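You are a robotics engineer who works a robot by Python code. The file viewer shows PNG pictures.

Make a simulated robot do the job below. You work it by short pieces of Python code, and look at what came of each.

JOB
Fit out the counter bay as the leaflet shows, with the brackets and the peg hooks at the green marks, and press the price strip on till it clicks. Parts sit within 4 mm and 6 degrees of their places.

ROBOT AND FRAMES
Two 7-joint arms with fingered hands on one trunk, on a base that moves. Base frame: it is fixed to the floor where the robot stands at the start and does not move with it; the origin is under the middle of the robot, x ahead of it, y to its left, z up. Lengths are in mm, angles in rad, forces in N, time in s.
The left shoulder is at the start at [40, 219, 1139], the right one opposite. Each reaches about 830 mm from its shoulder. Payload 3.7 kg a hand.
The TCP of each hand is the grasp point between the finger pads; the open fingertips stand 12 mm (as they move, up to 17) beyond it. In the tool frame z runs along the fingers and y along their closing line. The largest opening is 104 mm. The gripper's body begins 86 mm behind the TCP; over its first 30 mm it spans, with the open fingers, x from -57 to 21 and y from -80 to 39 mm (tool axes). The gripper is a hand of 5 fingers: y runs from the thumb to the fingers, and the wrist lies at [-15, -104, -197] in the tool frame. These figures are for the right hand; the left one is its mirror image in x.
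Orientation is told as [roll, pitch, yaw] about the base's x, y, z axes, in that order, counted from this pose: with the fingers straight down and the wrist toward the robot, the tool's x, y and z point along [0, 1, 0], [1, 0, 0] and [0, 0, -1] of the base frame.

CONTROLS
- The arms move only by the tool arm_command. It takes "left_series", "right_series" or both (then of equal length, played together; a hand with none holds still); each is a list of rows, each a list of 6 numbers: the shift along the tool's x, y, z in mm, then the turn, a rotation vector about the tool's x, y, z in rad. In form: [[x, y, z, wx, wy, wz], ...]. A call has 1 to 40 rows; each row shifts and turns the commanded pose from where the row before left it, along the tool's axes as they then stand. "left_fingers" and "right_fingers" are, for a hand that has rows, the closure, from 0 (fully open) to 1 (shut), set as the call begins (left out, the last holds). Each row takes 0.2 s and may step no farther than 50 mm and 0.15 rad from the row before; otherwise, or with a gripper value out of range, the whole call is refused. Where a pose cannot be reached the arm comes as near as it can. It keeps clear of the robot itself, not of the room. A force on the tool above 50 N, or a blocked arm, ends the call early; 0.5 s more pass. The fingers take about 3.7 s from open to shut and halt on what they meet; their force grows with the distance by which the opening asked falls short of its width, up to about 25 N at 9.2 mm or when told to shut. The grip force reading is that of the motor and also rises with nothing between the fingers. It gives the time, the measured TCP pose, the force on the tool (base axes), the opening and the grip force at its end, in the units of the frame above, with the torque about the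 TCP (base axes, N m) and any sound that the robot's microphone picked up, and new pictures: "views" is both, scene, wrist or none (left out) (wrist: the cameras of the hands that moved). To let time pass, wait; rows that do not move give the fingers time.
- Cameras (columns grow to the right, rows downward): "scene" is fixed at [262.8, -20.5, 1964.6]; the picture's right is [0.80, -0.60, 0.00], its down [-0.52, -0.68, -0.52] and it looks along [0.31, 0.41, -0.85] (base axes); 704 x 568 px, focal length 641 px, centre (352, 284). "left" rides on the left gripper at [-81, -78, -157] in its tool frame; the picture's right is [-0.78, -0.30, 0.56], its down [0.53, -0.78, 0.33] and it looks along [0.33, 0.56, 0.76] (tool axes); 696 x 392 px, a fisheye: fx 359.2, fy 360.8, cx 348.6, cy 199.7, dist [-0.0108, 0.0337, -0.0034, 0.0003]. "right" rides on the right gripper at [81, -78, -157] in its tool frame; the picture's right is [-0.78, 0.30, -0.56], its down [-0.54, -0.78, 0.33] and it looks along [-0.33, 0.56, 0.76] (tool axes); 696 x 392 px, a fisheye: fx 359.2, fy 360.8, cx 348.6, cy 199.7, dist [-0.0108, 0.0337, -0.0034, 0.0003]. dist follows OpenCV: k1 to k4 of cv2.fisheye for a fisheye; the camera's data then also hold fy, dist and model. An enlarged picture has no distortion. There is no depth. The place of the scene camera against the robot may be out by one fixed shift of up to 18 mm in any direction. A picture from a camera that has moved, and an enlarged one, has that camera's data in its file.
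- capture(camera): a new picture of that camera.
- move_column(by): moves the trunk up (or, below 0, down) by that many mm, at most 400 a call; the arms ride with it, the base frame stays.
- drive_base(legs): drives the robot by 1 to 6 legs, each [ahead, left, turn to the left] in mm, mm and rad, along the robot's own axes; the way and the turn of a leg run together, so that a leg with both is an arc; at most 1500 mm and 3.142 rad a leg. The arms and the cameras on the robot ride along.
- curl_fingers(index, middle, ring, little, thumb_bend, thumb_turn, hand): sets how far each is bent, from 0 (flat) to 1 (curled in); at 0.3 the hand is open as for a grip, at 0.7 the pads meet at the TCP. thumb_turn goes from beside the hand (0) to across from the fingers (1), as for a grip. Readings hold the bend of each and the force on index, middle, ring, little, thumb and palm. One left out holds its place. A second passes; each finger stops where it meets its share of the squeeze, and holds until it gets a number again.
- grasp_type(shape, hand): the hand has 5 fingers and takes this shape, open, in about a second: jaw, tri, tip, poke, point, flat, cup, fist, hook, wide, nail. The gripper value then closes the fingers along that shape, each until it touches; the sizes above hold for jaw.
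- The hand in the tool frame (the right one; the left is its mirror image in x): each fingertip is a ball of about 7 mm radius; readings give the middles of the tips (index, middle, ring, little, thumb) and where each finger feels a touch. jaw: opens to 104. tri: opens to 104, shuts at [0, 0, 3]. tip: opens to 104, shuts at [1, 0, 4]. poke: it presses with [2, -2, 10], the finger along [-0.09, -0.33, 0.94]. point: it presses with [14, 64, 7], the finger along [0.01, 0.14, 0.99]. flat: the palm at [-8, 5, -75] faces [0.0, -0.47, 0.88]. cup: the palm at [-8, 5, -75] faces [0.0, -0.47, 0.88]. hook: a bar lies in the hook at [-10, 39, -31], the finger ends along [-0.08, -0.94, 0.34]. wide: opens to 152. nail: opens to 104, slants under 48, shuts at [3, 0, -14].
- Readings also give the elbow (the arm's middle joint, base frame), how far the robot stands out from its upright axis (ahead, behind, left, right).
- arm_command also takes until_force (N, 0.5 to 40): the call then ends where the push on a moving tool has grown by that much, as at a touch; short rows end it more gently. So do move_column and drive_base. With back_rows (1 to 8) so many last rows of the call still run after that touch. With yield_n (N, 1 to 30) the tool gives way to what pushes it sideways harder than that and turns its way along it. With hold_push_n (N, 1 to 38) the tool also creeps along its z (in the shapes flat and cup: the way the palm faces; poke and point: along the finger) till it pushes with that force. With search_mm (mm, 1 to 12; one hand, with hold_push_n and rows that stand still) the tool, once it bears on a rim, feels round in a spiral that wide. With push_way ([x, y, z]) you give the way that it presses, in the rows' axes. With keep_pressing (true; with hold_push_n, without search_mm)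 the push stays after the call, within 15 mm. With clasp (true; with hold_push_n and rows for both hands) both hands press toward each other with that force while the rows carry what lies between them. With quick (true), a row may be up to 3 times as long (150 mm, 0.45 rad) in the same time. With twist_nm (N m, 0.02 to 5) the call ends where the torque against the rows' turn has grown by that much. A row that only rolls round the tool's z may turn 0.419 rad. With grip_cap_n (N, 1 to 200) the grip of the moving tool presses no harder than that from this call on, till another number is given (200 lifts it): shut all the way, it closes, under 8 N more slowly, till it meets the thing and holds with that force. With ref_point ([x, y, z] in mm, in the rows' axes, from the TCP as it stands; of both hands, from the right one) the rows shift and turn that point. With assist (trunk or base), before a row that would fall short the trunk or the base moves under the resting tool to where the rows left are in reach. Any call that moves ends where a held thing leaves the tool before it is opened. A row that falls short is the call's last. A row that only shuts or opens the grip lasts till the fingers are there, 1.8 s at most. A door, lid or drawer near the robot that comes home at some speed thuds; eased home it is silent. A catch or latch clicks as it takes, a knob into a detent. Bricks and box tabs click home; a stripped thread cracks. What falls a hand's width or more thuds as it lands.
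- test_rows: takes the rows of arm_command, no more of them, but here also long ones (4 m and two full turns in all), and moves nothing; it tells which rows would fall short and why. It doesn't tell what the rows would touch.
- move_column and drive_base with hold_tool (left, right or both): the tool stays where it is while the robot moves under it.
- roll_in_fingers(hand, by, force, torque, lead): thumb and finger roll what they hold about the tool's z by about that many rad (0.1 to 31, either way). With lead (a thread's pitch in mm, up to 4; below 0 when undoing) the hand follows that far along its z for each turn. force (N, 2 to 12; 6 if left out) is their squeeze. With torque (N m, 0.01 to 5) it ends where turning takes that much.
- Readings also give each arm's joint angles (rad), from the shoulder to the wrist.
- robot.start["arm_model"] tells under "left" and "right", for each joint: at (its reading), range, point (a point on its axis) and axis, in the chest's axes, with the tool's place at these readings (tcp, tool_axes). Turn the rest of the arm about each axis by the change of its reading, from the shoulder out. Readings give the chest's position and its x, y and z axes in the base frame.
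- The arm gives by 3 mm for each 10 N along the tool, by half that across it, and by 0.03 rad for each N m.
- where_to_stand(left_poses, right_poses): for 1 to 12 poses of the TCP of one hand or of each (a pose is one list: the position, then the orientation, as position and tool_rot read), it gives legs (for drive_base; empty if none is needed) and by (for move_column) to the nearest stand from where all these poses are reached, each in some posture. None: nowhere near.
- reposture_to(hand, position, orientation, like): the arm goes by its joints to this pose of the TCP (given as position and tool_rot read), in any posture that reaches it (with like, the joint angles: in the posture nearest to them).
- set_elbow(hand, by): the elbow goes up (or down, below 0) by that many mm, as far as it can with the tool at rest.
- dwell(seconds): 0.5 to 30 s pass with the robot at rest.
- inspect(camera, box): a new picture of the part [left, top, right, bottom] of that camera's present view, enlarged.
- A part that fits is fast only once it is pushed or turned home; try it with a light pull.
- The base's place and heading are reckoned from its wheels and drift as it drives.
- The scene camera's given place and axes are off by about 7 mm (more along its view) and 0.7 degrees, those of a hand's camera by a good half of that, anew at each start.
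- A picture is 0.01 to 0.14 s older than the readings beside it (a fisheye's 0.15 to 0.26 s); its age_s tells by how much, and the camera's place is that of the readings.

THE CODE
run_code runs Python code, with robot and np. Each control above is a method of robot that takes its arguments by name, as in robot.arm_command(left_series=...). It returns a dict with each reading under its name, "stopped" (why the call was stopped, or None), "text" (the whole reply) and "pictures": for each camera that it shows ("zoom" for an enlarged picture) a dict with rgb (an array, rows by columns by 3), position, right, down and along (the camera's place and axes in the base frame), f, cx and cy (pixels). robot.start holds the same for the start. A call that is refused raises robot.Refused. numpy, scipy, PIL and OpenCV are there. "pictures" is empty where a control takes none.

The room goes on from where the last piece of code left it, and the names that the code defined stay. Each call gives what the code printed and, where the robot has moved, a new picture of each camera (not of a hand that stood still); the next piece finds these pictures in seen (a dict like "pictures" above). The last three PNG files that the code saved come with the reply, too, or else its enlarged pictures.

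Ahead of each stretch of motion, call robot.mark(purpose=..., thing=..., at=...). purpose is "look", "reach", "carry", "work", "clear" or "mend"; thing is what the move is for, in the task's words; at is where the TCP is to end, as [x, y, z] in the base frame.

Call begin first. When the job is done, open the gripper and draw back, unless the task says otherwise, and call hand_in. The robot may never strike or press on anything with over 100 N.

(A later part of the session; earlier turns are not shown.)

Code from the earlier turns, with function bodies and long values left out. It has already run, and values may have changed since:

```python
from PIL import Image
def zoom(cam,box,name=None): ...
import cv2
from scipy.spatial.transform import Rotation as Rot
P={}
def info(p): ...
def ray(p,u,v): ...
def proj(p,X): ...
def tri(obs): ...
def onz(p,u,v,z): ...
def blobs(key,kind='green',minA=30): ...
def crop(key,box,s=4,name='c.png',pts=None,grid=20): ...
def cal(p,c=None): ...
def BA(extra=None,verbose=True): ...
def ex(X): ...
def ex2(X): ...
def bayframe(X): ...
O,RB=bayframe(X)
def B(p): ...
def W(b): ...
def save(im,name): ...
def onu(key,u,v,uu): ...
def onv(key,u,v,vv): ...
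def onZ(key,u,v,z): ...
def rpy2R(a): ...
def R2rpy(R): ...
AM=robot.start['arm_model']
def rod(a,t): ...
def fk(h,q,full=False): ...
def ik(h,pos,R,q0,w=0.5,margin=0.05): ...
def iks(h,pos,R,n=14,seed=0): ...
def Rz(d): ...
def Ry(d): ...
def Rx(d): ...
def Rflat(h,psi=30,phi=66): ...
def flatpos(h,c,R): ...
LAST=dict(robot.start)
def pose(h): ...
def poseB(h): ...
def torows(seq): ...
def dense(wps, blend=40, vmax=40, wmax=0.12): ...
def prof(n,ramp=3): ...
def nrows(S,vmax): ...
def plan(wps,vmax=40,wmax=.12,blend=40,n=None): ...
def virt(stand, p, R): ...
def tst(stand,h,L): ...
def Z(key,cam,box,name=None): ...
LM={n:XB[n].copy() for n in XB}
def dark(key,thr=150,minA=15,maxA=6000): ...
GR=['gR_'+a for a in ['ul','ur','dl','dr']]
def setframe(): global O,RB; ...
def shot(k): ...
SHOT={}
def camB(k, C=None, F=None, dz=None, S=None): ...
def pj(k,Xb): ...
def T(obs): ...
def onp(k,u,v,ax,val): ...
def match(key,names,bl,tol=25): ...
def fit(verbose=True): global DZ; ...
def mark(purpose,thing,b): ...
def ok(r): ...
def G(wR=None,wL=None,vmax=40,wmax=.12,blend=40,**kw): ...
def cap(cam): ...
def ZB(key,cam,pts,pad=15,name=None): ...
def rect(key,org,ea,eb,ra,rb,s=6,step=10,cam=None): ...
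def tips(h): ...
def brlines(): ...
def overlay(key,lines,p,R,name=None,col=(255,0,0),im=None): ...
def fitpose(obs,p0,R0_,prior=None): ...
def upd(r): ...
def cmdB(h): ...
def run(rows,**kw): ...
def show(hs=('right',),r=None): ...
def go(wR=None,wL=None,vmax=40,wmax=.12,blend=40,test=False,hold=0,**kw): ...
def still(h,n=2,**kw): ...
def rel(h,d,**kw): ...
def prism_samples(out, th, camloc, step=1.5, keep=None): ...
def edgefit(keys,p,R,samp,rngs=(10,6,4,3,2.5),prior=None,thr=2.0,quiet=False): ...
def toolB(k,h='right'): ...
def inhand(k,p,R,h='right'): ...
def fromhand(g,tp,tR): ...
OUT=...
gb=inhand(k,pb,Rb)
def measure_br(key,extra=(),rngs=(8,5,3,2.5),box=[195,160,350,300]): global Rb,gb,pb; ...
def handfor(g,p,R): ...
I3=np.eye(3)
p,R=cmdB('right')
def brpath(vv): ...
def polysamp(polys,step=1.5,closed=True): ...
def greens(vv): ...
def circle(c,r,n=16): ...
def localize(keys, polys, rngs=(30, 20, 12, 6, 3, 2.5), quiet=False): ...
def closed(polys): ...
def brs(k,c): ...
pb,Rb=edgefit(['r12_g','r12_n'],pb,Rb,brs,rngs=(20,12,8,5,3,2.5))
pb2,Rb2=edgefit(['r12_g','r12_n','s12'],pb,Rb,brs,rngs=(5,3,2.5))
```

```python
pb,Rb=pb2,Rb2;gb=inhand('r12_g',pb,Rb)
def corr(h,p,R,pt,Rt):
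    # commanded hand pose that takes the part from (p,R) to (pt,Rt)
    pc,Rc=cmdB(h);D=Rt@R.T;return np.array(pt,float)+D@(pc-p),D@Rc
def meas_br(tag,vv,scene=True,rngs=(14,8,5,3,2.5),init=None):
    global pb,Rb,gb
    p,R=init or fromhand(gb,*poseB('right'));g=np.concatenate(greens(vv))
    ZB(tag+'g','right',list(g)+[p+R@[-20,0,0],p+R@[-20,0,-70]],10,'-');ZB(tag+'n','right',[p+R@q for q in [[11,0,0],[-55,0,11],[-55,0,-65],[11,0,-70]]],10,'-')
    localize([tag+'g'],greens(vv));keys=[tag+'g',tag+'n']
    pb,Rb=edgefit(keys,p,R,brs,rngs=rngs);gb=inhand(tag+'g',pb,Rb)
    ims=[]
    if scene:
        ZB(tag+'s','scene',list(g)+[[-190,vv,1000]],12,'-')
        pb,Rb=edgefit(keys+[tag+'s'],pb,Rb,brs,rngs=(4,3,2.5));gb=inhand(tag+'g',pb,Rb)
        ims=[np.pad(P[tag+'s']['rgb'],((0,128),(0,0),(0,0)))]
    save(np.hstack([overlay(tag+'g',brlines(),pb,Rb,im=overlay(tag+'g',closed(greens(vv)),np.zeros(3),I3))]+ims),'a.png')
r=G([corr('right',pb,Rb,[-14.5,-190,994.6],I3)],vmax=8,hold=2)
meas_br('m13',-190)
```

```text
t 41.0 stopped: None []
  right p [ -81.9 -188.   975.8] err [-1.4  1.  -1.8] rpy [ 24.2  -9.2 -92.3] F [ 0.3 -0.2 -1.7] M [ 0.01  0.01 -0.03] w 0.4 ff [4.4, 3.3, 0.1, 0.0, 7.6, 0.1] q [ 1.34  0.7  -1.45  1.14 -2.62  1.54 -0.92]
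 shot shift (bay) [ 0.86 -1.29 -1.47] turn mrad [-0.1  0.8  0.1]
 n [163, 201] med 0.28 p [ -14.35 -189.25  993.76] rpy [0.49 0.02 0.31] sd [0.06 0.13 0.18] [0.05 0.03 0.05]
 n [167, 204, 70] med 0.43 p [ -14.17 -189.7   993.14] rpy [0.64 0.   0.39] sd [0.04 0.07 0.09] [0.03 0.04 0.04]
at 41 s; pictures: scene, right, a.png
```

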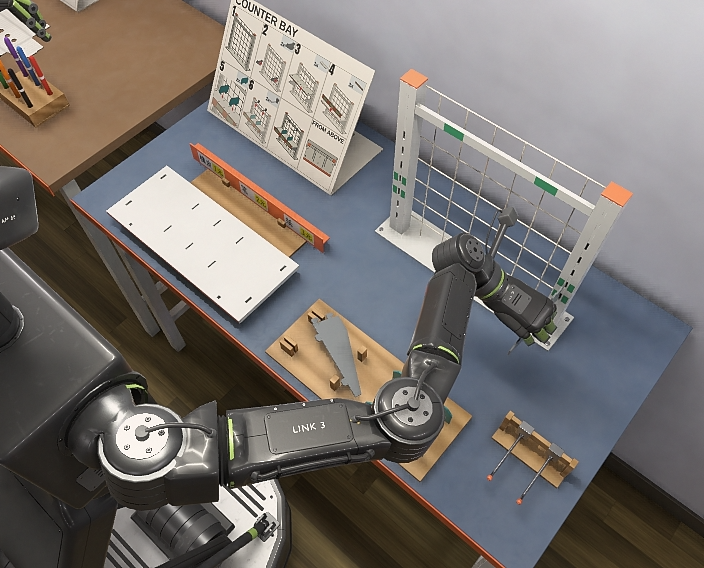

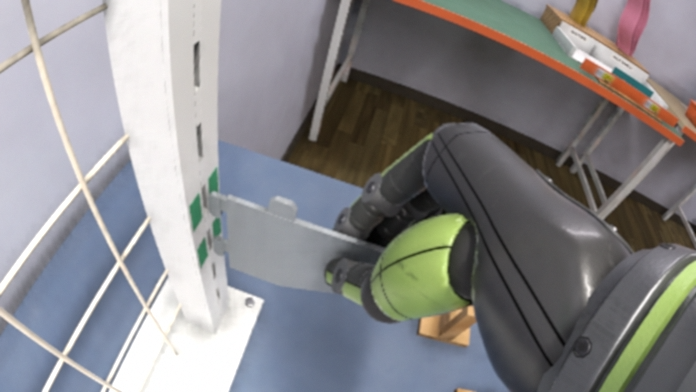

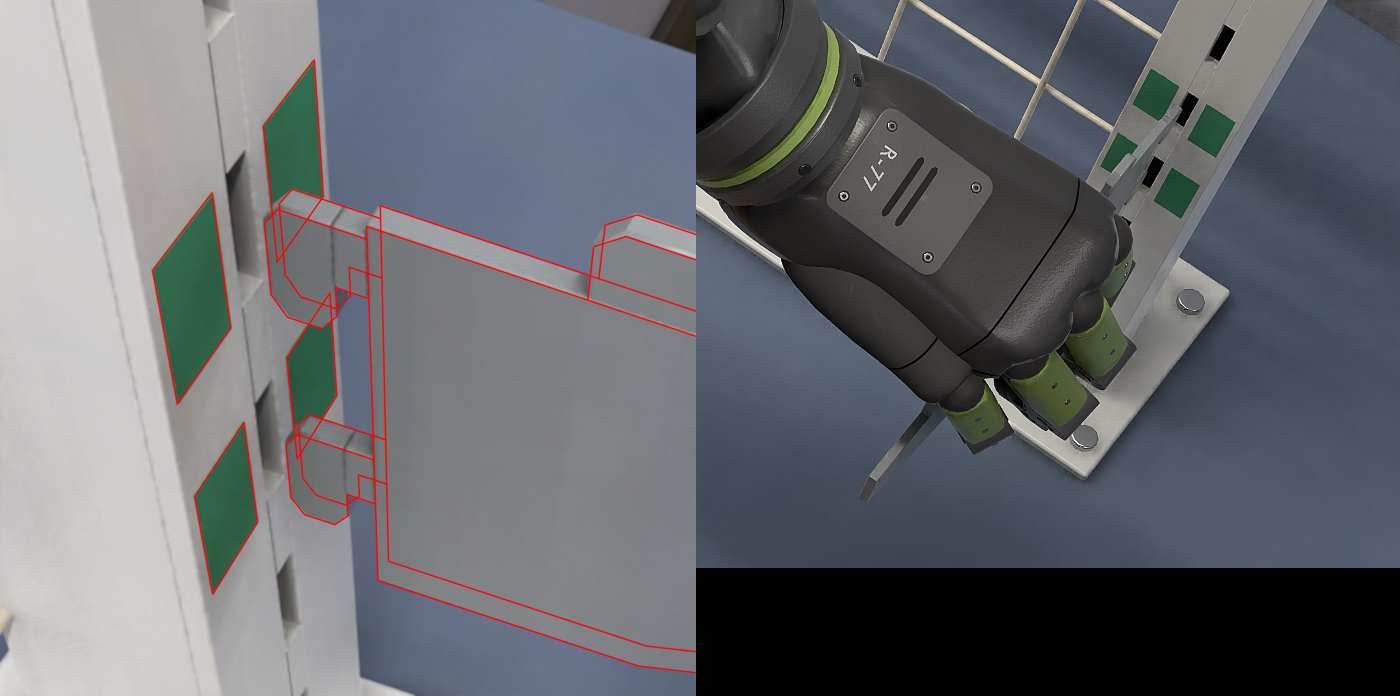

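```python
pm=np.array([-14.25,-189.5,993.4])
mark('work','bracket hooks into the right slots',handfor(gb,[0,-190,984],I3)[0])
r=G([corr('right',pm,Rb,[-12.5,-190,994.5],I3),corr('right',pm,Rb,[-6,-190,994.5],I3)],vmax=2.5,blend=1,hold=2,until_force=2.5)
meas_br('m14',-190)
```

```text
t 42.6 stopped: stopped in row 5 (right hand): the force on the tool changed by as much as was asked; the commanded pose now lies on the row's line, as far along as the tool got ["stopped in row 5 (right hand): the force on the tool changed by as much as was asked; the commanded pose now lies on the row's line, as far along as the tool got"]
  right p [ -75.9 -189.9  977. ] err [0. 0. 0.] rpy [ 23.9 -10.  -92.4] F [-1.2 -0.1 -1.1] M [-0.02 -0.01 -0.02] w 0.6 ff [4.4, 3.4, 0.0, 0.1, 7.9, 0.0] q [ 1.36  0.68 -1.5   1.1  -2.6   1.52 -0.91]
 shot shift (bay) [ 2.83 -2.73 -1.71] turn mrad [3.5 0.6 0.1]
 n [126, 149] med 0.46 p [  -8.1  -190.98  993.26] rpy [-0.12  0.64  0.35] sd [0.17 0.3  0.4 ] [0.09 0.07 0.07]
 n [124, 143, 88] med 0.48 p [  -8.05 -191.05  993.14] rpy [-0.11  0.66  0.38] sd [0.05 0.06 0.09] [0.03 0.05 0.04]
at 43 s; pictures: scene, right, a.png
```

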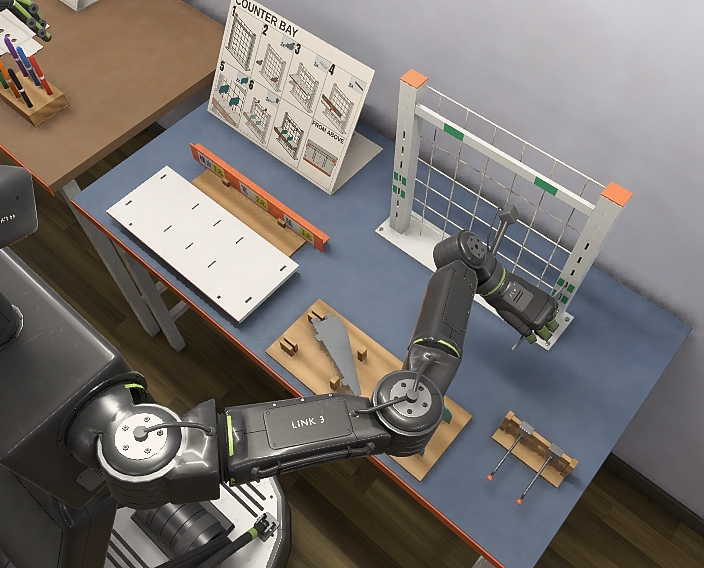

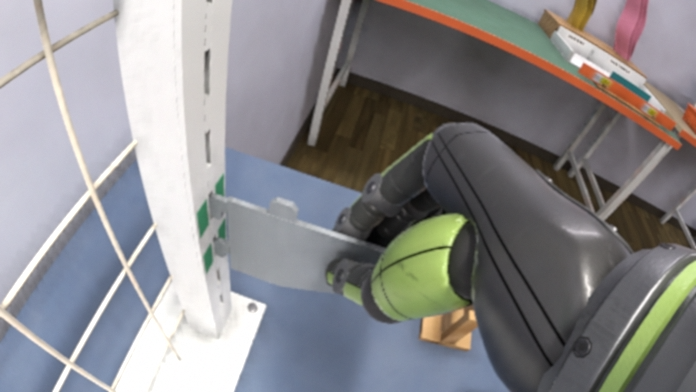

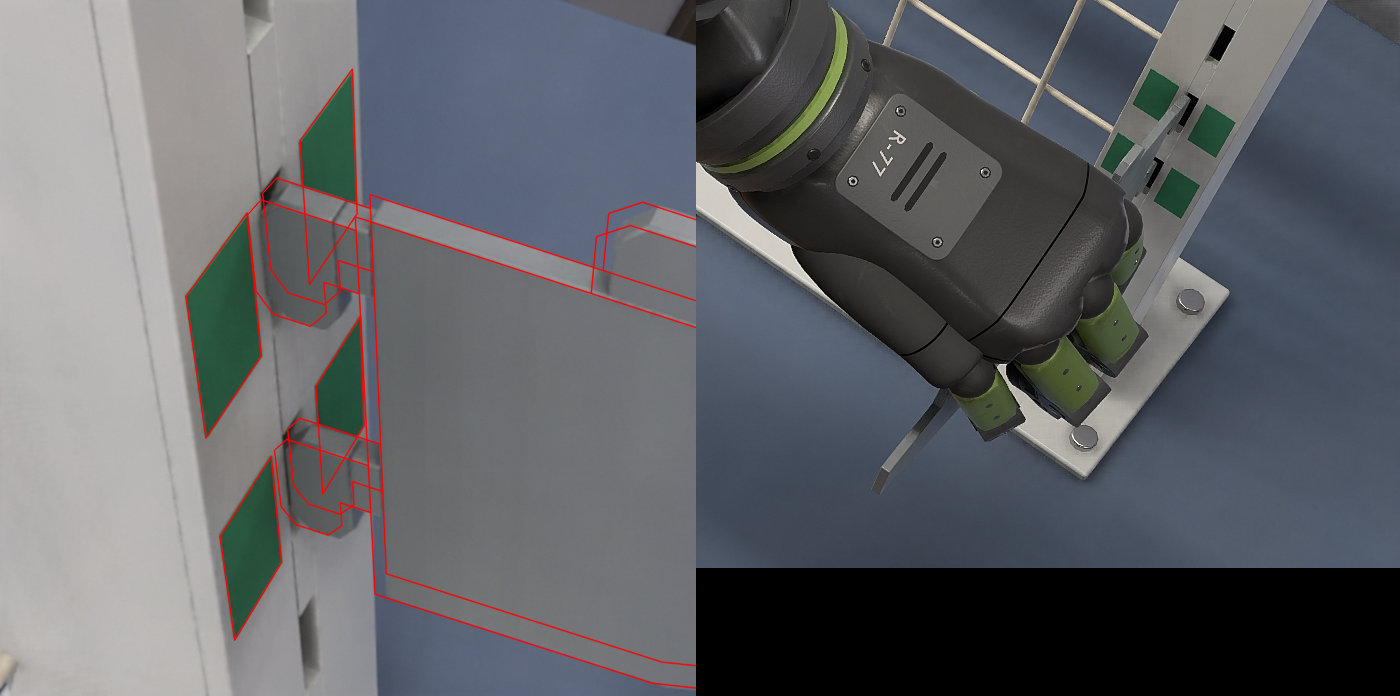

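```python
def edgescore(k,S,p,R,cam=None,_c={}):
    if _c.get('k') is not P[k]:
        im=cv2.GaussianBlur(P[k]['rgb'].astype('f4'),(0,0),1.5);_c.update(k=P[k],gx=cv2.Sobel(im,cv2.CV_32F,1,0)/8,gy=cv2.Sobel(im,cv2.CV_32F,0,1)/8)
    cam=cam or camB(k);X3=S[:,:3]@R.T+p;uv=proj(cam,X3);tg=proj(cam,X3+.2*S[:,3:]@R.T)-uv;tg/=np.linalg.norm(tg,axis=1)[:,None]
    H,Wd=P[k]['rgb'].shape[:2];i=np.clip(uv[:,1].astype(int),0,H-1);j=np.clip(uv[:,0].astype(int),0,Wd-1)
    g=np.linalg.norm(-_c['gx'][i,j]*tg[:,1:2]+_c['gy'][i,j]*tg[:,0:1],axis=1)
    return np.minimum(g,6).mean()
def coarse(k,S,p,R,rng=4,step=.4):
    cam=camB(k);d=p+R@S[:,:3].mean(0)-cam['position'];d/=np.linalg.norm(d);e1=np.cross(d,cam['down']);e1/=np.linalg.norm(e1);e2=np.cross(d,e1)
    t=np.arange(-rng,rng+1e-6,step)
    return max(((edgescore(k,S,p+a*e1+b*e2,R,cam),a,b) for a in t for b in t))[1:]@np.array([e1,e2])+p
def occl(k,lines_faces,pad=6):
    m=np.zeros(P[k]['rgb'].shape[:2],np.uint8)
    for f in lines_faces: cv2.fillPoly(m,[np.round(pj(k,f)).astype(np.int32)],1)
    return cv2.dilate(m,np.ones((2*pad+1,2*pad+1),np.uint8))
def faces(out,th,p,R): return [np.c_[out[:,0],np.full(len(out),b),out[:,1]]@R.T+p for b in (-th/2,0,th/2)]
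def localize(keys,polys,rngs=(30,20,12,6,3,2.5),quiet=False,hide=None,rot=.0004):
    S=polysamp(polys) if not isinstance(polys,np.ndarray) else polys.copy();c0=camB(keys[0]);c=c0['position'].copy();Sk={}
    for k in keys:
        s=S.copy()
        if hide is not None:
            m=occl(k,hide);uv=pj(k,s[:,:3]).astype(int);s=s[m[np.clip(uv[:,1],0,m.shape[0]-1),np.clip(uv[:,0],0,m.shape[1]-1)]==0]
        s[:,:3]-=c;Sk[k]=s
    s=shot(keys[0]);s0=SHOT.get(s,np.zeros(6));Rc=np.stack([c0['right'],c0['down'],c0['along']],1)
    p,R=edgefit(keys,c,I3,lambda k,_:Sk[k],rngs=rngs,prior=lambda p,R:np.tile(np.r_[(Rot.from_matrix(R).as_rotvec()-Rc@s0[3:])/rot,(p-c-Rc@s0[:3])/2]/3,9),thr=4,quiet=True)
    d=R.T@(c-p);SHOT[s]=s0+np.r_[Rc.T@d,Rc.T@Rot.from_matrix(R.T).as_rotvec()]
    if not quiet: print(' shot shift (bay)',(Rc@SHOT[s][:3]).round(2),'turn mrad',(1000*Rc@SHOT[s][3:]).round(1))
    return d
def meas_br(tag,vv,scene=True,rngs=(6,4,3,2.5),init=None,new=True):
    global pb,Rb,gb
    p,R=init or fromhand(gb,*poseB('right'));g=np.concatenate(greens(vv))
    if new:
        ZB(tag+'g','right',list(g)+[p+R@[-20,0,0],p+R@[-20,0,-70]],10,'-');ZB(tag+'n','right',[p+R@q for q in [[11,0,0],[-55,0,11],[-55,0,-65],[11,0,-70]]],10,'-')
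        if scene: ZB(tag+'s','scene',list(g)+[[-190,vv,1000]],12,'-')
    SHOT.pop(shot(tag+'g'),None);keys=[tag+'g',tag+'n']
    localize([tag+'g'],greens(vv),quiet=True)
    def sm(k,c):
        S=brs(k,c);return S[(S[:,:3]@R.T+p)[:,0]<-.5]
    p=coarse(tag+'n',sm(tag+'n',(camB(tag+'n')['position']-p)@R),p,R,rng=5)
    p,R=edgefit(keys,p,R,sm,rngs=rngs,quiet=True)
    p=p+localize([tag+'g'],greens(vv),rngs=(8,4,2.5),hide=faces(OUT,3,p,R))
    pb,Rb=edgefit(keys,p,R,sm,rngs=rngs);ims=[]
    if scene:
        pb,Rb=edgefit(keys+[tag+'s'],pb,Rb,sm,rngs=(4,3,2.5))
        ims=[np.pad(P[tag+'s']['rgb'],((0,128),(0,0),(0,0)))]
    gb=inhand(tag+'g',pb,Rb)
    save(np.hstack([overlay(tag+'g',brlines(),pb,Rb,im=overlay(tag+'g',closed(greens(vv)),np.zeros(3),I3))]+ims),'a.png')
meas_br('m14',-190,new=False)
crop('m14g',[170,130,450,580],2,'b.png')
```

```text
shot shift (bay) [ 2.66 -2.07 -2.  ] turn mrad [ 0.2 -0.1  0.1]
 n [136, 171] med 0.32 p [ -10.11 -189.86  994.63] rpy [-0.56  0.48  0.43] sd [0.08 0.21 0.27] [0.06 0.04 0.05]
 n [137, 176, 38] med 0.46 p [ -10.05 -190.07  994.34] rpy [-0.5   0.46  0.51] sd [0.05 0.1  0.13] [0.04 0.04 0.05]
at 43 s; pictures: a.png, b.png
```

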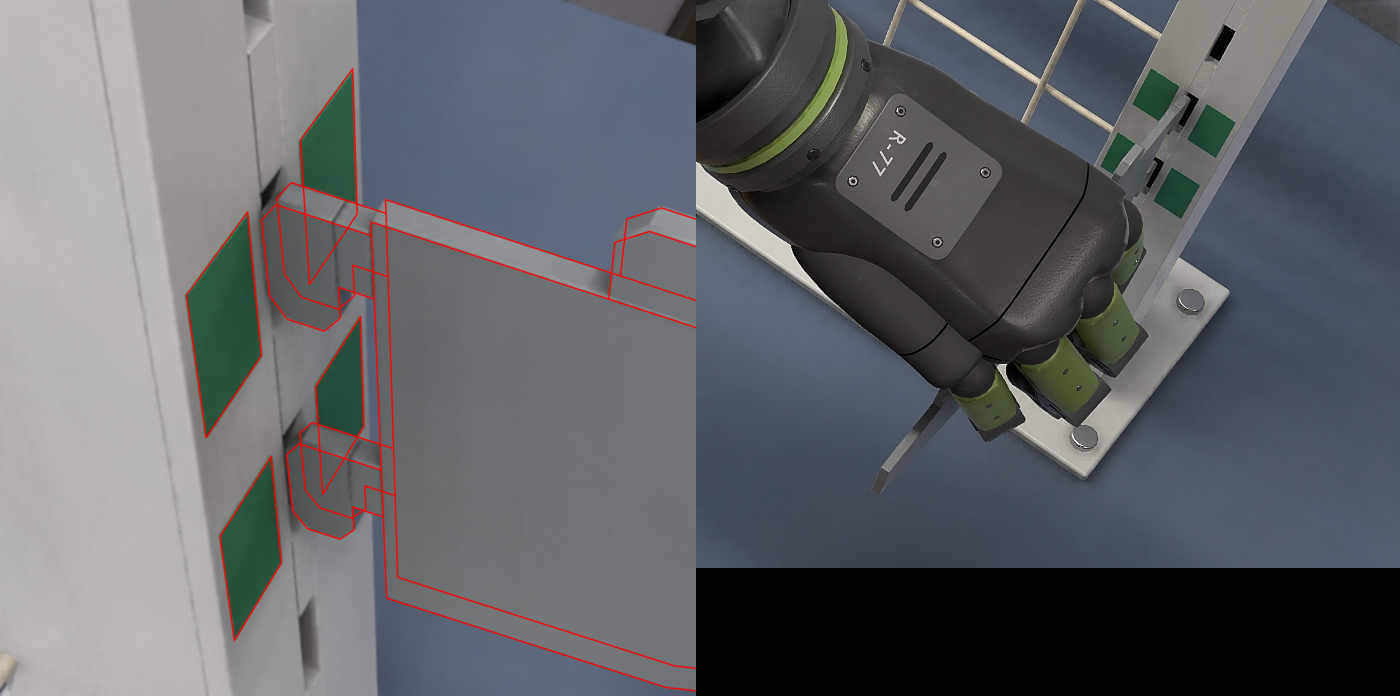

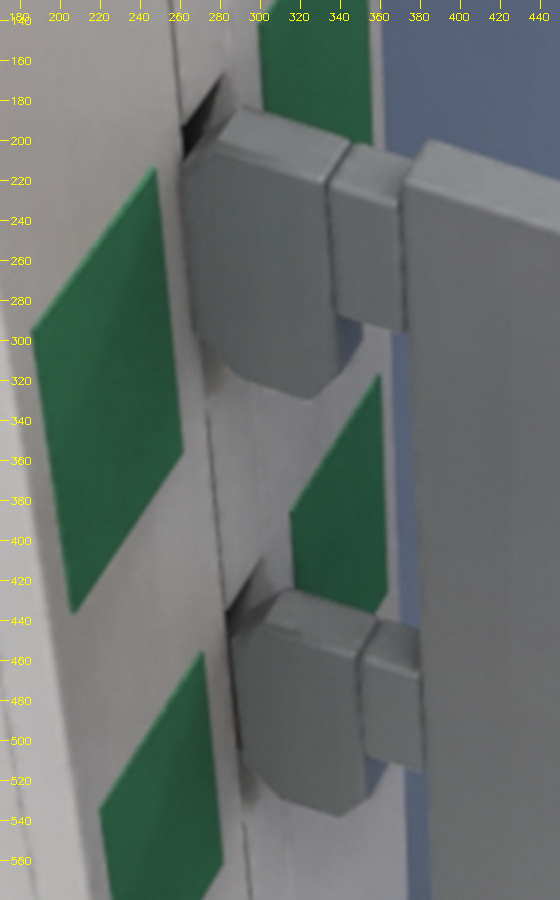

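```python
r=G([corr('right',pb,Rb,[-12.5,-189.9,994.4],Rx(0.1))],vmax=2.5,hold=2)
meas_br('m15',-190)
```

```text
t 43.4 stopped: None []
  right p [ -79.6 -188.1  976. ] err [-1.3  0.9 -0.5] rpy [ 24.4  -9.7 -92.8] F [ 0.2 -0.  -1.2] M [-0.01  0.   -0.01] w 0.6 ff [4.3, 3.5, 0.0, 0.0, 7.8, 0.0] q [ 1.36  0.69 -1.5   1.12 -2.6   1.53 -0.89]
 shot shift (bay) [ 0.76 -1.4  -1.31] turn mrad [-0.   0.2  0.1]
 n [164, 199] med 0.29 p [ -12.18 -188.96  993.94] rpy [-0.17  0.2  -0.02] sd [0.07 0.16 0.21] [0.05 0.03 0.04]
 n [163, 199, 36] med 0.32 p [ -12.24 -188.82  994.12] rpy [-0.21  0.2  -0.05] sd [0.04 0.09 0.11] [0.03 0.03 0.04]
at 43 s; pictures: scene, a.png
```

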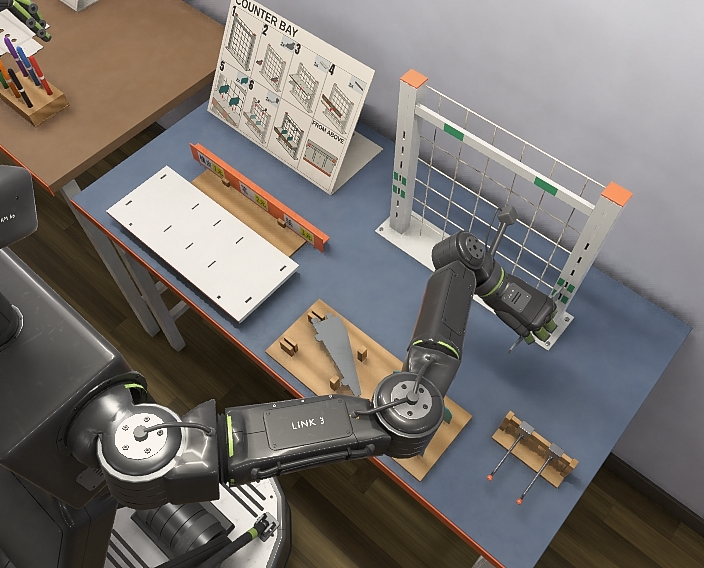

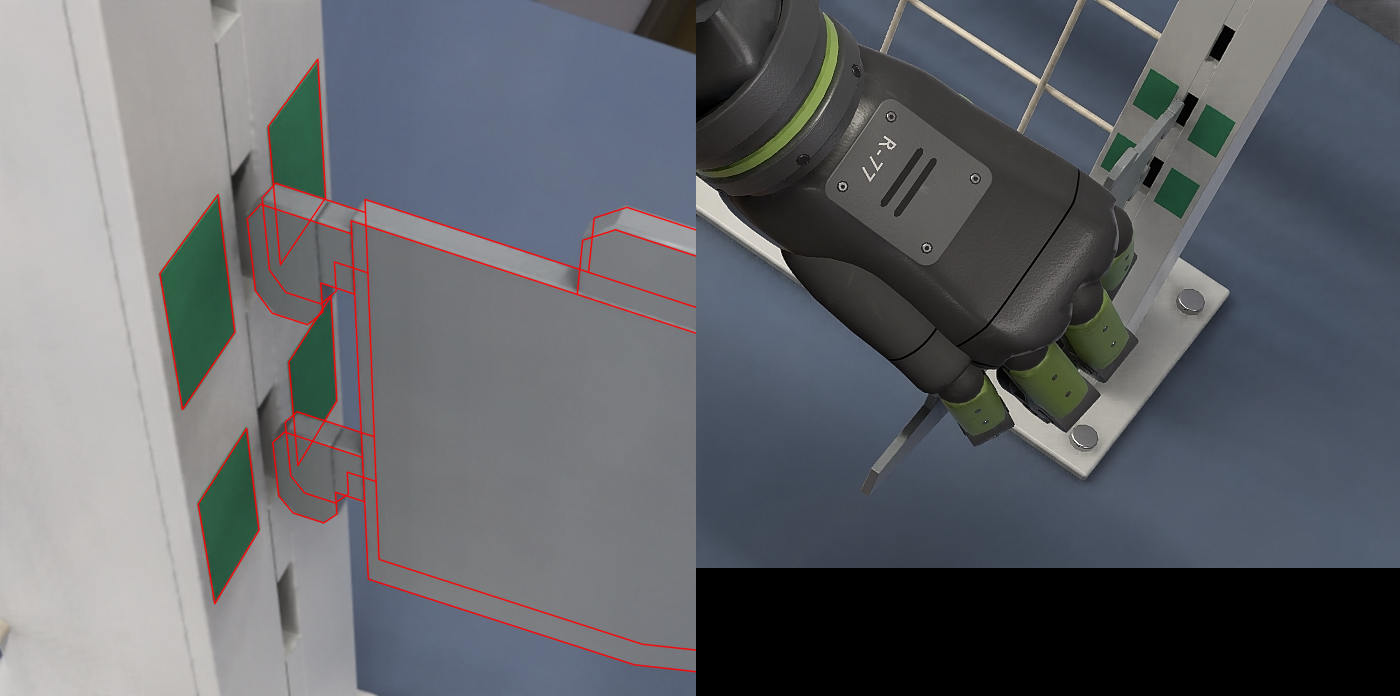

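```python
p,R=cmdB('right')
r=G([(p+[0.8,-0.6,0.2],R),(p+[5.5,-0.6,0.2],R)],vmax=1.6,blend=.3,hold=2,until_force=2.5)
meas_br('m16',-190)
```

```text
t 45.1 stopped: stopped in row 6 (right hand): the force on the tool changed by as much as was asked; the commanded pose now lies on the row's line, as far along as the tool got ["stopped in row 6 (right hand): the force on the tool changed by as much as was asked; the commanded pose now lies on the row's line, as far along as the tool got"]
  right p [ -76.3 -186.4  976.3] err [0. 0. 0.] rpy [ 24.2  -9.7 -93. ] F [-0.1  0.3 -2.6] M [-0.02 -0.02  0.  ] w 0.6 ff [4.5, 3.5, 0.1, 0.0, 7.9, 0.1] q [ 1.36  0.68 -1.5   1.1  -2.6   1.52 -0.9 ]
 shot shift (bay) [ 1.75 -2.64 -2.19] turn mrad [0.  0.2 0.1]
 n [139, 178] med 0.29 p [ -10.15 -189.33  994.22] rpy [-0.16  0.14 -0.31] sd [0.08 0.21 0.27] [0.06 0.04 0.05]
 n [142, 177, 75] med 0.36 p [  -9.75 -190.26  993.01] rpy [ 0.11  0.2  -0.38] sd [0.04 0.06 0.08] [0.03 0.04 0.04]
at 45 s; pictures: scene, a.png
```

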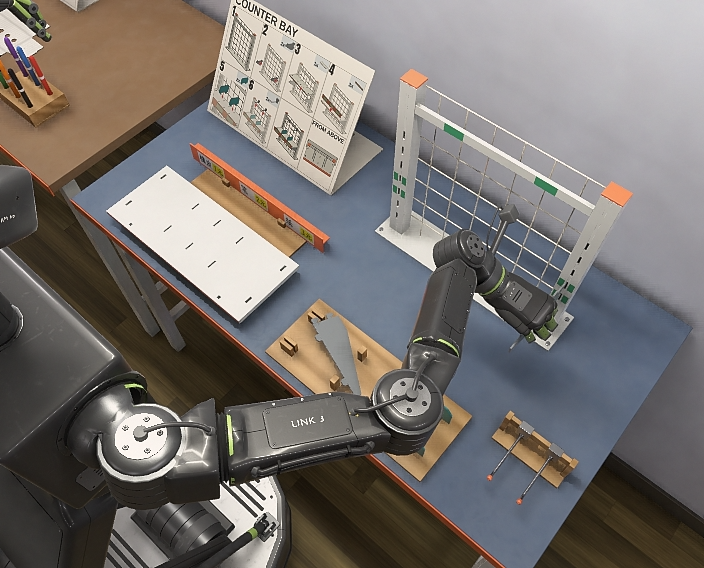

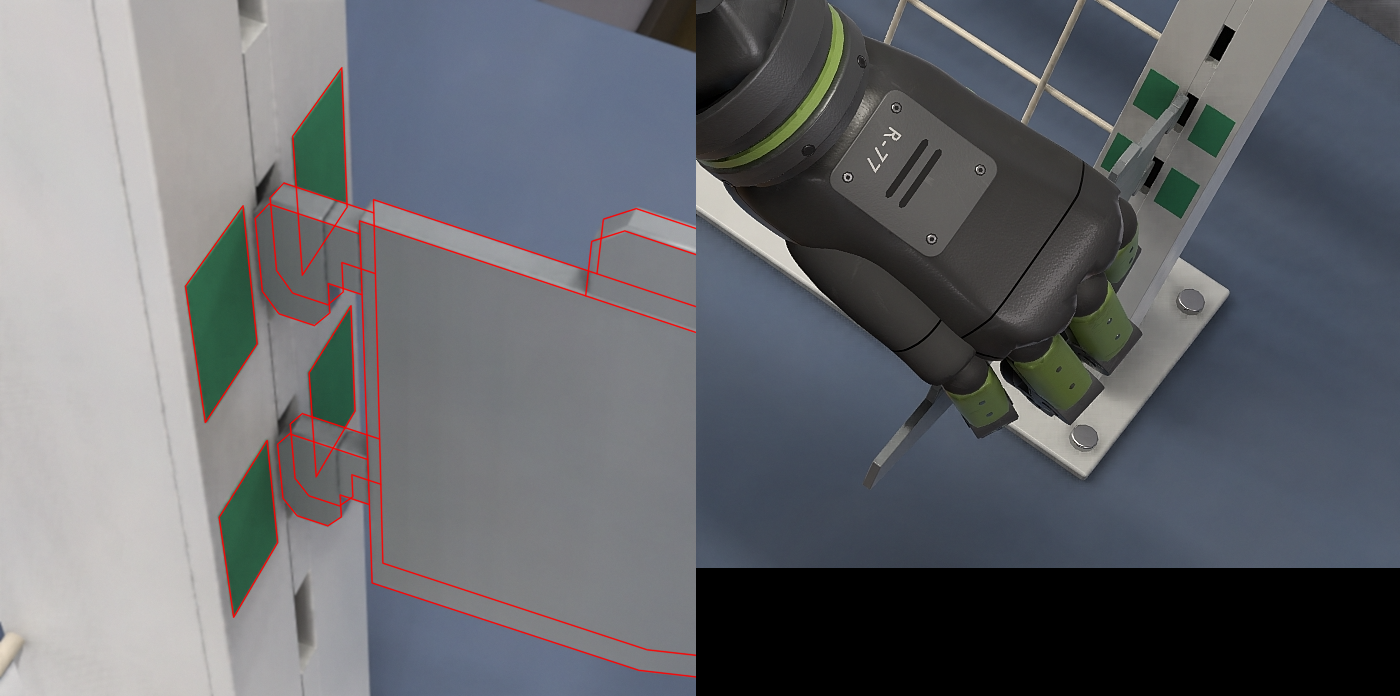

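```python
ZB('m16h','right',[[0,-190,996],[0,-190,930],[-14,-190,996]],6,'a.png')
uv=pj('m16s',[[0,-190,970]])[0].astype(int);box=[uv[0]-80,uv[1]-55,uv[0]+45,uv[1]+85]
crop('m16s',box,6,'b.png',pts=pj('m16s',[[-10.1,-188.5,994.2],[-10.1,-191.5,994.2],[-.8,-188.5,992.2],[-.8,-191.5,992.2],[-44.1,-188.5,1005.3],[-44.1,-191.5,1005.3]]))
crop('m14s',box,6,'c.png',pts=pj('m14s',[[-10.1,-188.5,994.4],[-10.1,-191.5,994.4],[-.8,-188.5,992.4],[-.8,-191.5,992.4],[-44.1,-188.5,1005.5],[-44.1,-191.5,1005.5]]))
```

```text
at 45 s; pictures: a.png, b.png, c.png
```

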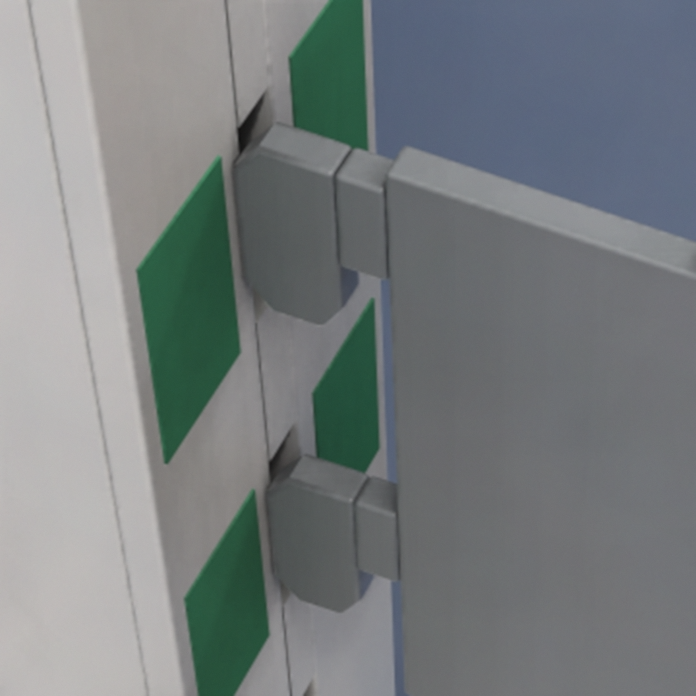

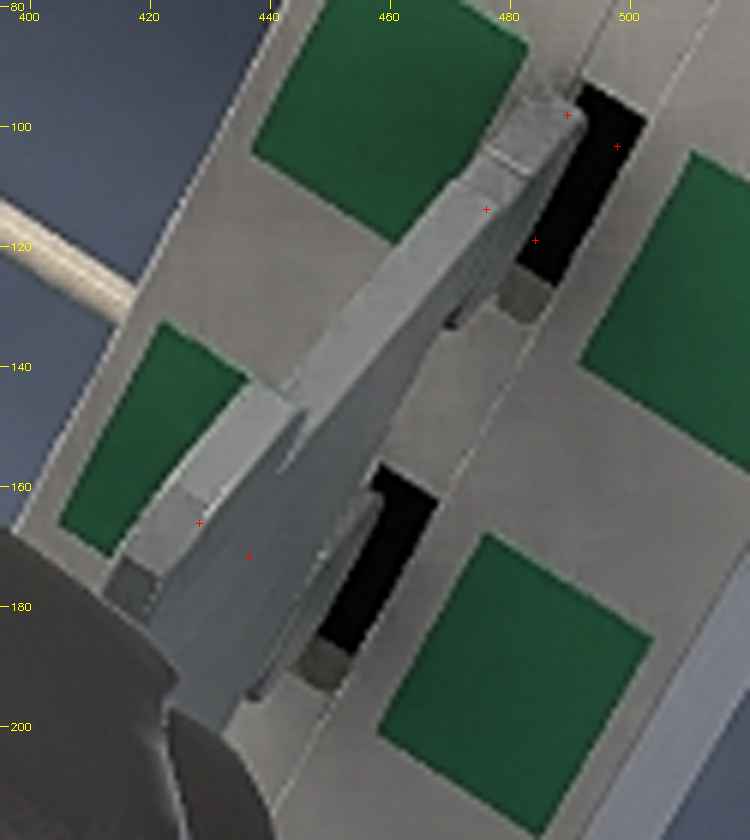

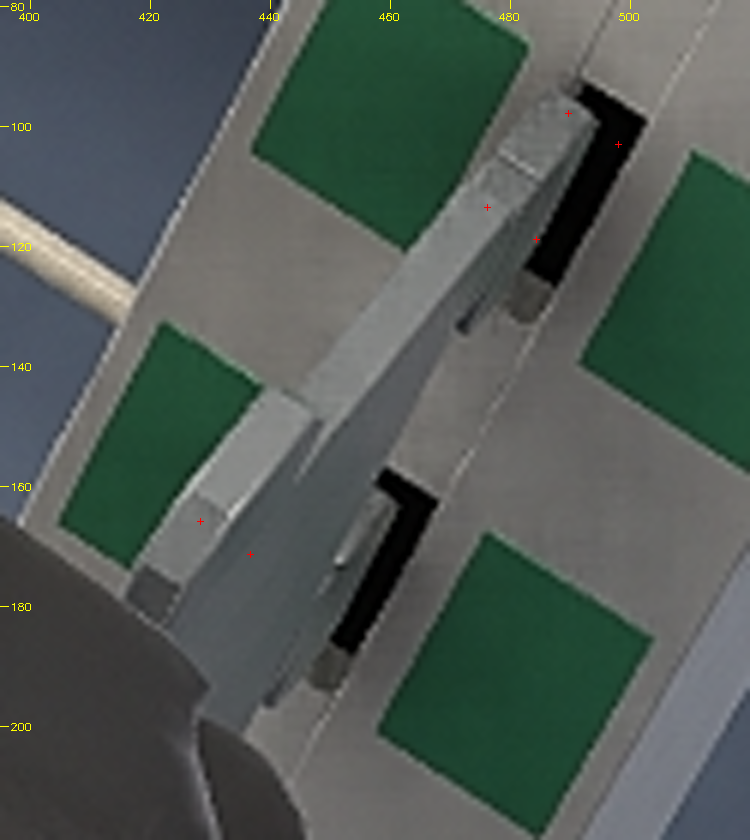

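```python
SHOT.pop(shot('m16h'),None);SHOT.pop(shot('m16s'),None)
print('slot top corners',T([('m16h',238,127),('m16s',492,92.7)]),T([('m16h',266,91),('m16s',502.8,99.3)]))
print('lower slot top',T([('m16h',269,457),('m16s',458.3,156)]),T([('m16h',295,425),('m16s',468,162.3)]))
print('seam',T([('m16h',335,176),('m16s',476.5,103.3)]),T([('m16h',352,148),('m16s',483.7,107.8)]))
print('slot in scene on u=0',[onp('m16s',u,v,0,0.).round(2) for u,v in [(492,92.7),(502.8,99.3),(483,133)]])
pb,Rb=edgefit(['m16g','m16n'],[-11.9,-186.7,996.4],Rb,brs,rngs=(6,4,2.5))
print(pb+Rb@[3.6,0,-2])
```

```text
slot top corners (array([   0.26 , -187.871,  993.251]), array([0.321, 0.321])) (array([   0.287, -191.735,  993.162]), array([0.435, 0.435]))
lower slot top (array([   0.284, -187.871,  953.355]), array([0.41, 0.41])) (array([   0.031, -191.488,  953.403]), array([0.603, 0.603]))
seam (array([  -7.288, -186.2  ,  993.958]), array([0.665, 0.665])) (array([  -7.259, -188.831,  994.034]), array([0.627, 0.627]))
slot in scene on u=0 [array([   0.  , -188.03,  994.15]), array([   0.  , -191.93,  994.29]), array([   0.  , -191.53,  972.91])]
 n [155, 189] med 0.47 p [ -12.05 -186.17  997.11] rpy [-0.29  0.16 -0.27] sd [0.08 0.21 0.27] [0.06 0.04 0.05]
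[  -8.458 -186.199  995.096]
at 45 s; pictures: none, as the robot has not moved
```

```python
def look_hooks(tag,vv):
    g=np.concatenate(greens(vv))
    ZB(tag+'h','right',[[0,vv,996],[0,vv,925],[-14,vv,996]],6,'-');ZB(tag+'s','scene',list(g)+[[-190,vv,1000]],12,'-')
    uv=pj(tag+'s',[[0,vv,970]])[0].astype(int);box=[uv[0]-80,uv[1]-55,uv[0]+45,uv[1]+85]
    crop(tag+'s',box,6,'a.png');a=np.array(Image.open('a.png'))
    save(np.hstack([a,np.pad(P[tag+'h']['rgb'],((0,a.shape[0]-696),(0,0),(0,0)))]),'a.png')
r=rel('right',[-0.4,-2.3,-2.6],vmax=1.6,hold=2)
look_hooks('m17',-190)
```

```text
t 46.3 stopped: None []
  right p [ -77.5 -190.8  974.3] err [-0.9 -2.1  0.6] rpy [ 24.5  -9.5 -93. ] F [-0.5 -0.3 -1.7] M [0.05 0.02 0.  ] w 0.6 ff [4.3, 3.6, 0.0, 0.1, 8.0, 0.0] q [ 1.35  0.69 -1.5   1.1  -2.6   1.51 -0.9 ]
at 46 s; pictures: scene, right, a.png
```

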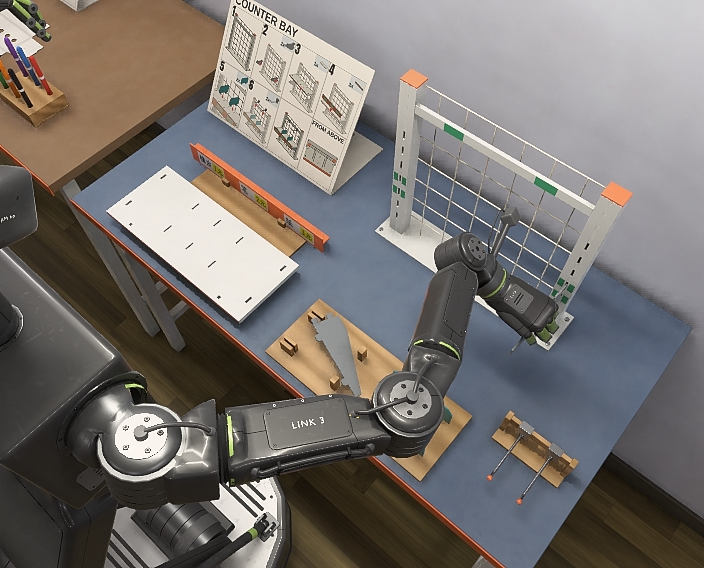

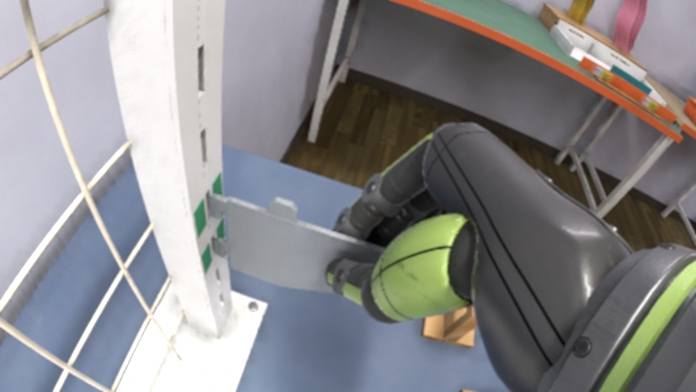

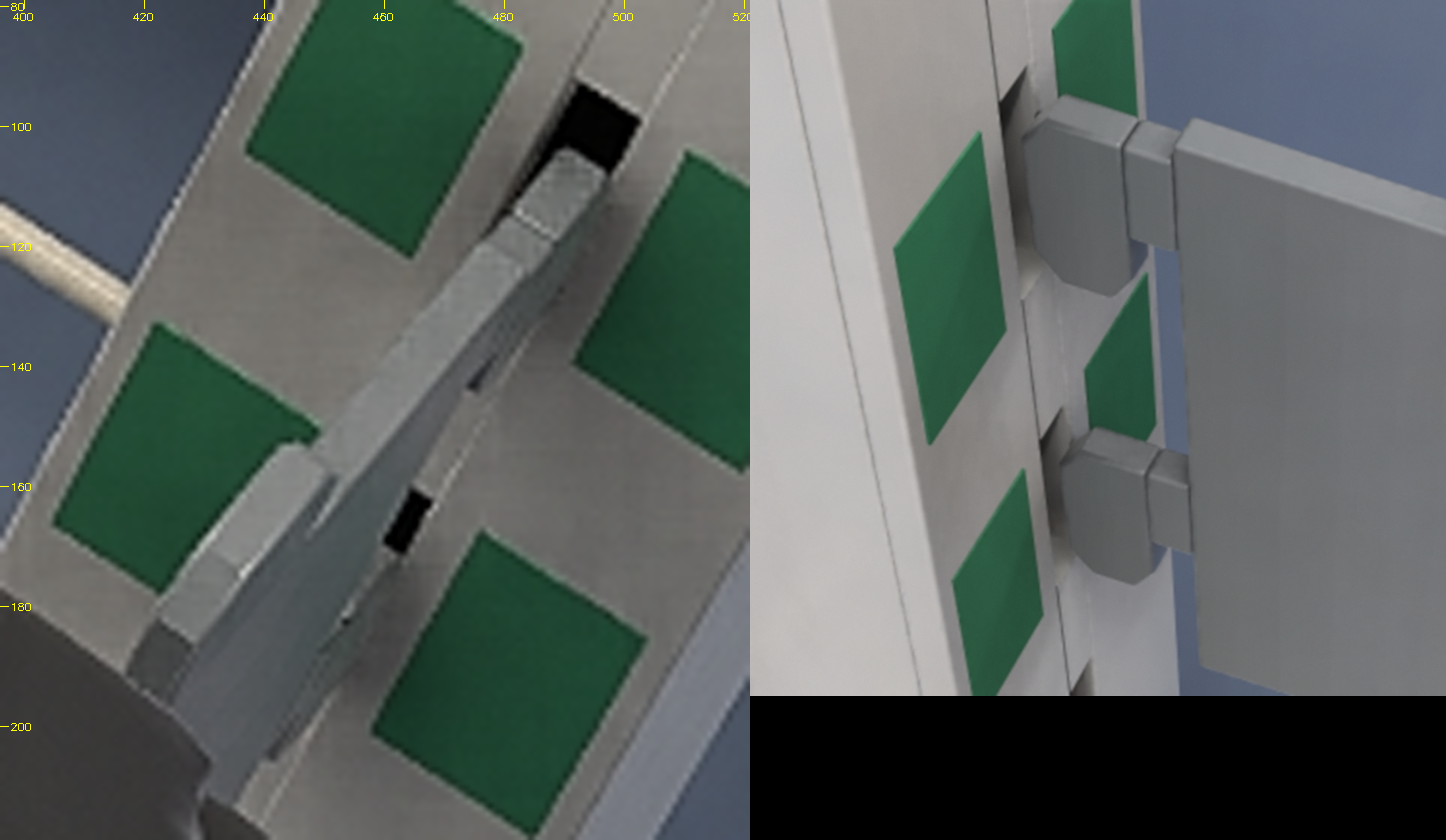

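```python
s1=(T([('m17h',250,102),('m17s',492.3,92.7)])[0]+T([('m17h',277,64),('m17s',502.8,99.2)])[0])/2
h1=(T([('m17h',374,147),('m17s',481.5,114.2)])[0]+T([('m17h',390,118),('m17s',488.3,118.8)])[0])/2
print(s1,h1,h1-s1)
s2=T([('m17h',312,407),('m17s',468,162.3)])[0];h2=T([('m17h',412,448),('m17s',454,181.5)])[0];print(s2,h2,h2-s2)
```

```text
[  -0.505 -190.075  994.922] [  -8.233 -190.812  992.766] [-7.728 -0.737 -2.156]
[  -0.411 -191.789  954.844] [  -8.426 -192.011  953.116] [-8.015 -0.222 -1.728]
at 46 s; pictures: none, as the robot has not moved
```

```python
def steps(h,ds,hold=0,**kw):
    R=cmdB(h)[1];return run({h:[[float(x) for x in R.T@np.array(d,float)]+[0.,0.,0.] for d in ds]+[[0.]*6]*hold},**kw)
r=steps('right',[[0,.65,0],[.4,0,0],[.8,0,0],[1.2,0,0],[1.5,0,0],[1.5,0,0]],hold=2,until_force=2.5)
look_hooks('m18',-190)
```

```text
t 48.1 stopped: None []
  right p [ -72.  -190.3  973.9] err [-0.8 -2.2  0.2] rpy [ 24.5  -9.5 -93. ] F [-0.4  0.2 -1.7] M [ 0.03  0.01 -0.02] w 0.6 ff [4.3, 3.5, 0.0, 0.1, 7.9, 0.0] q [ 1.36  0.67 -1.5   1.07 -2.6   1.5  -0.91]
at 48 s; pictures: scene, right, a.png
```

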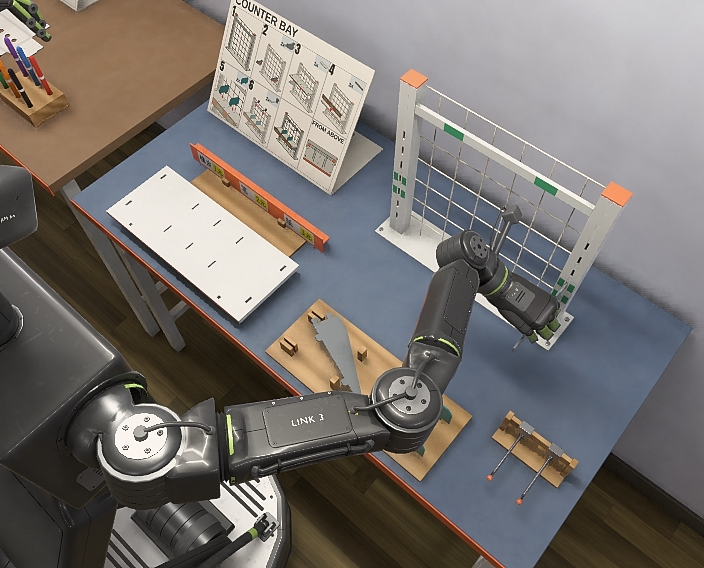

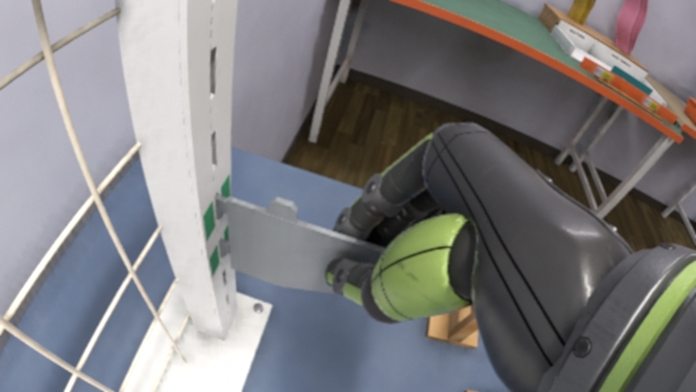

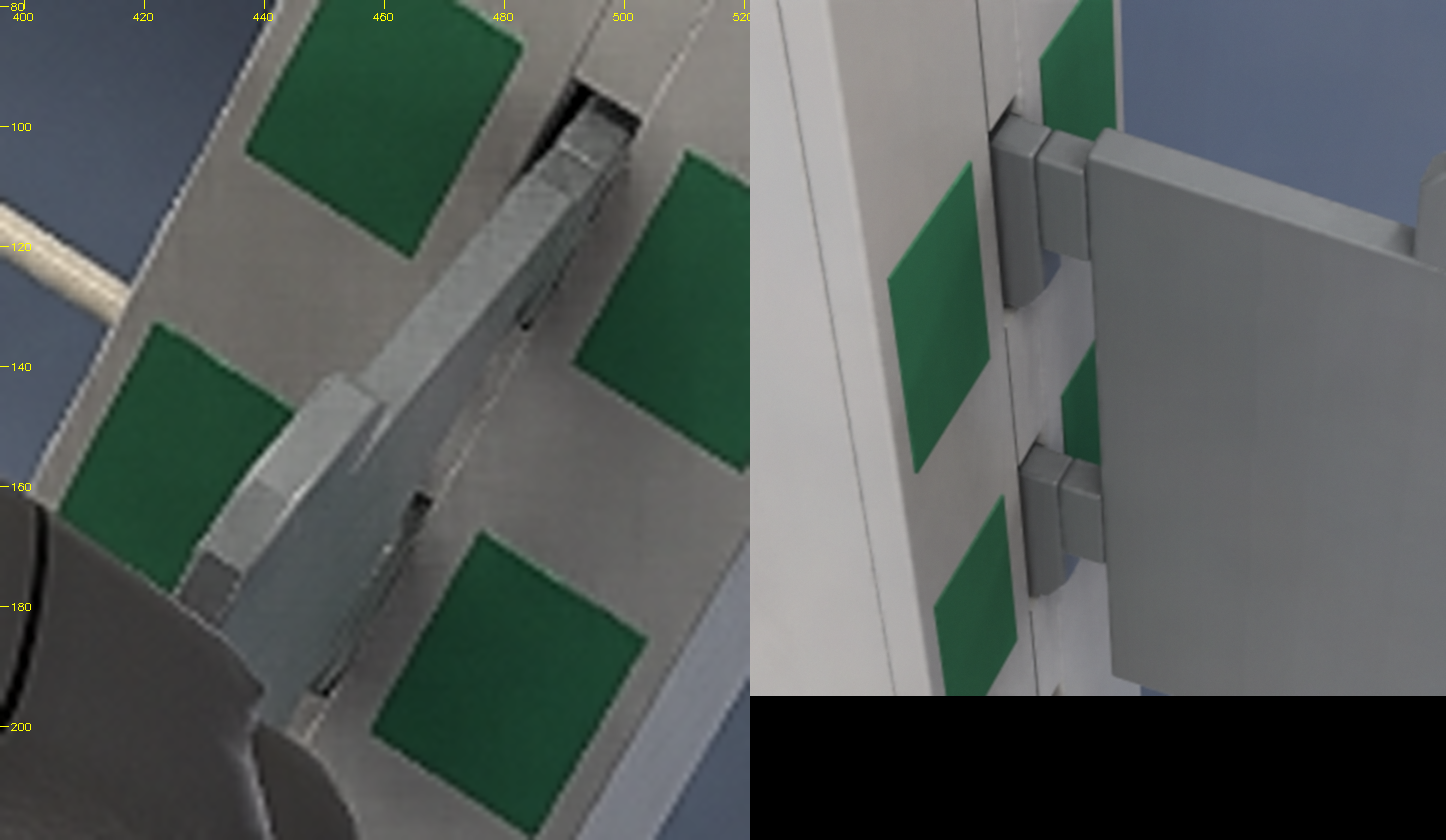

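```python
r=steps('right',[[1.5,0,0],[2,0,0],[1.5,0,0],[.8,0,0],[0,0,-1],[0,0,-2],[0,0,-2.5],[0,0,-2],[0,0,-1.5],[0,0,-1],[0,0,-.8]],hold=3,until_force=3.5)
look_hooks('m19',-190);tips('right')
def brpose(tag,init=None):
    global pb,Rb,gb
    p,R=init or fromhand(gb,*poseB('right'))
    ZB(tag+'n','right',[p+R@q for q in [[11,0,0],[-55,0,11],[-55,0,-65],[11,0,-70]]],10,'-')
    def sm(k,c):
        S=brs(k,c);return S[(S[:,:3]@R.T+p)[:,0]<-.5]
    p=coarse(tag+'n',sm(tag+'n',(camB(tag+'n')['position']-p)@R),p,R,rng=5)
    pb,Rb=edgefit([tag+'n'],p,R,sm,rngs=(12,8,5,3,2.5));gb=inhand(tag+'n',pb,Rb);overlay(tag+'n',brlines(),pb,Rb,'b.png')
brpose('m19')
```

```text
t 51.1 stopped: None []
  right p [ -66.7 -190.3  962.8] err [-1.3 -2.3 -0.1] rpy [ 24.5  -9.5 -93. ] F [-1.5  0.1 -1. ] M [0.01 0.02 0.  ] w 0.6 ff [4.4, 3.7, 0.1, 0.1, 8.1, 0.1] q [ 1.34  0.63 -1.5   1.   -2.6   1.47 -0.91]
right [[5.8, 7.2, 4.7], [-11.8, 7.9, 6.1], [-28.1, 12.0, -0.1], [-44.6, 12.2, -9.9], [-1.0, -5.8, 1.9]] [0.69, 0.69, 0.66, 0.66, 0.7, 1.0] 8.6 {'right_touch': [[5.4, 2.5, 3.8], [-11.6, 1.8, 4.3], None, None, [-1.5, -0.9, 2.6]]}
 n [83] med 0.27 p [  -6.63 -190.64  982.55] rpy [ 0.71 -3.84  2.81] sd [0.35 0.86 1.14] [0.27 0.21 0.17]
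at 51 s; pictures: scene, right, a.png, b.png
```

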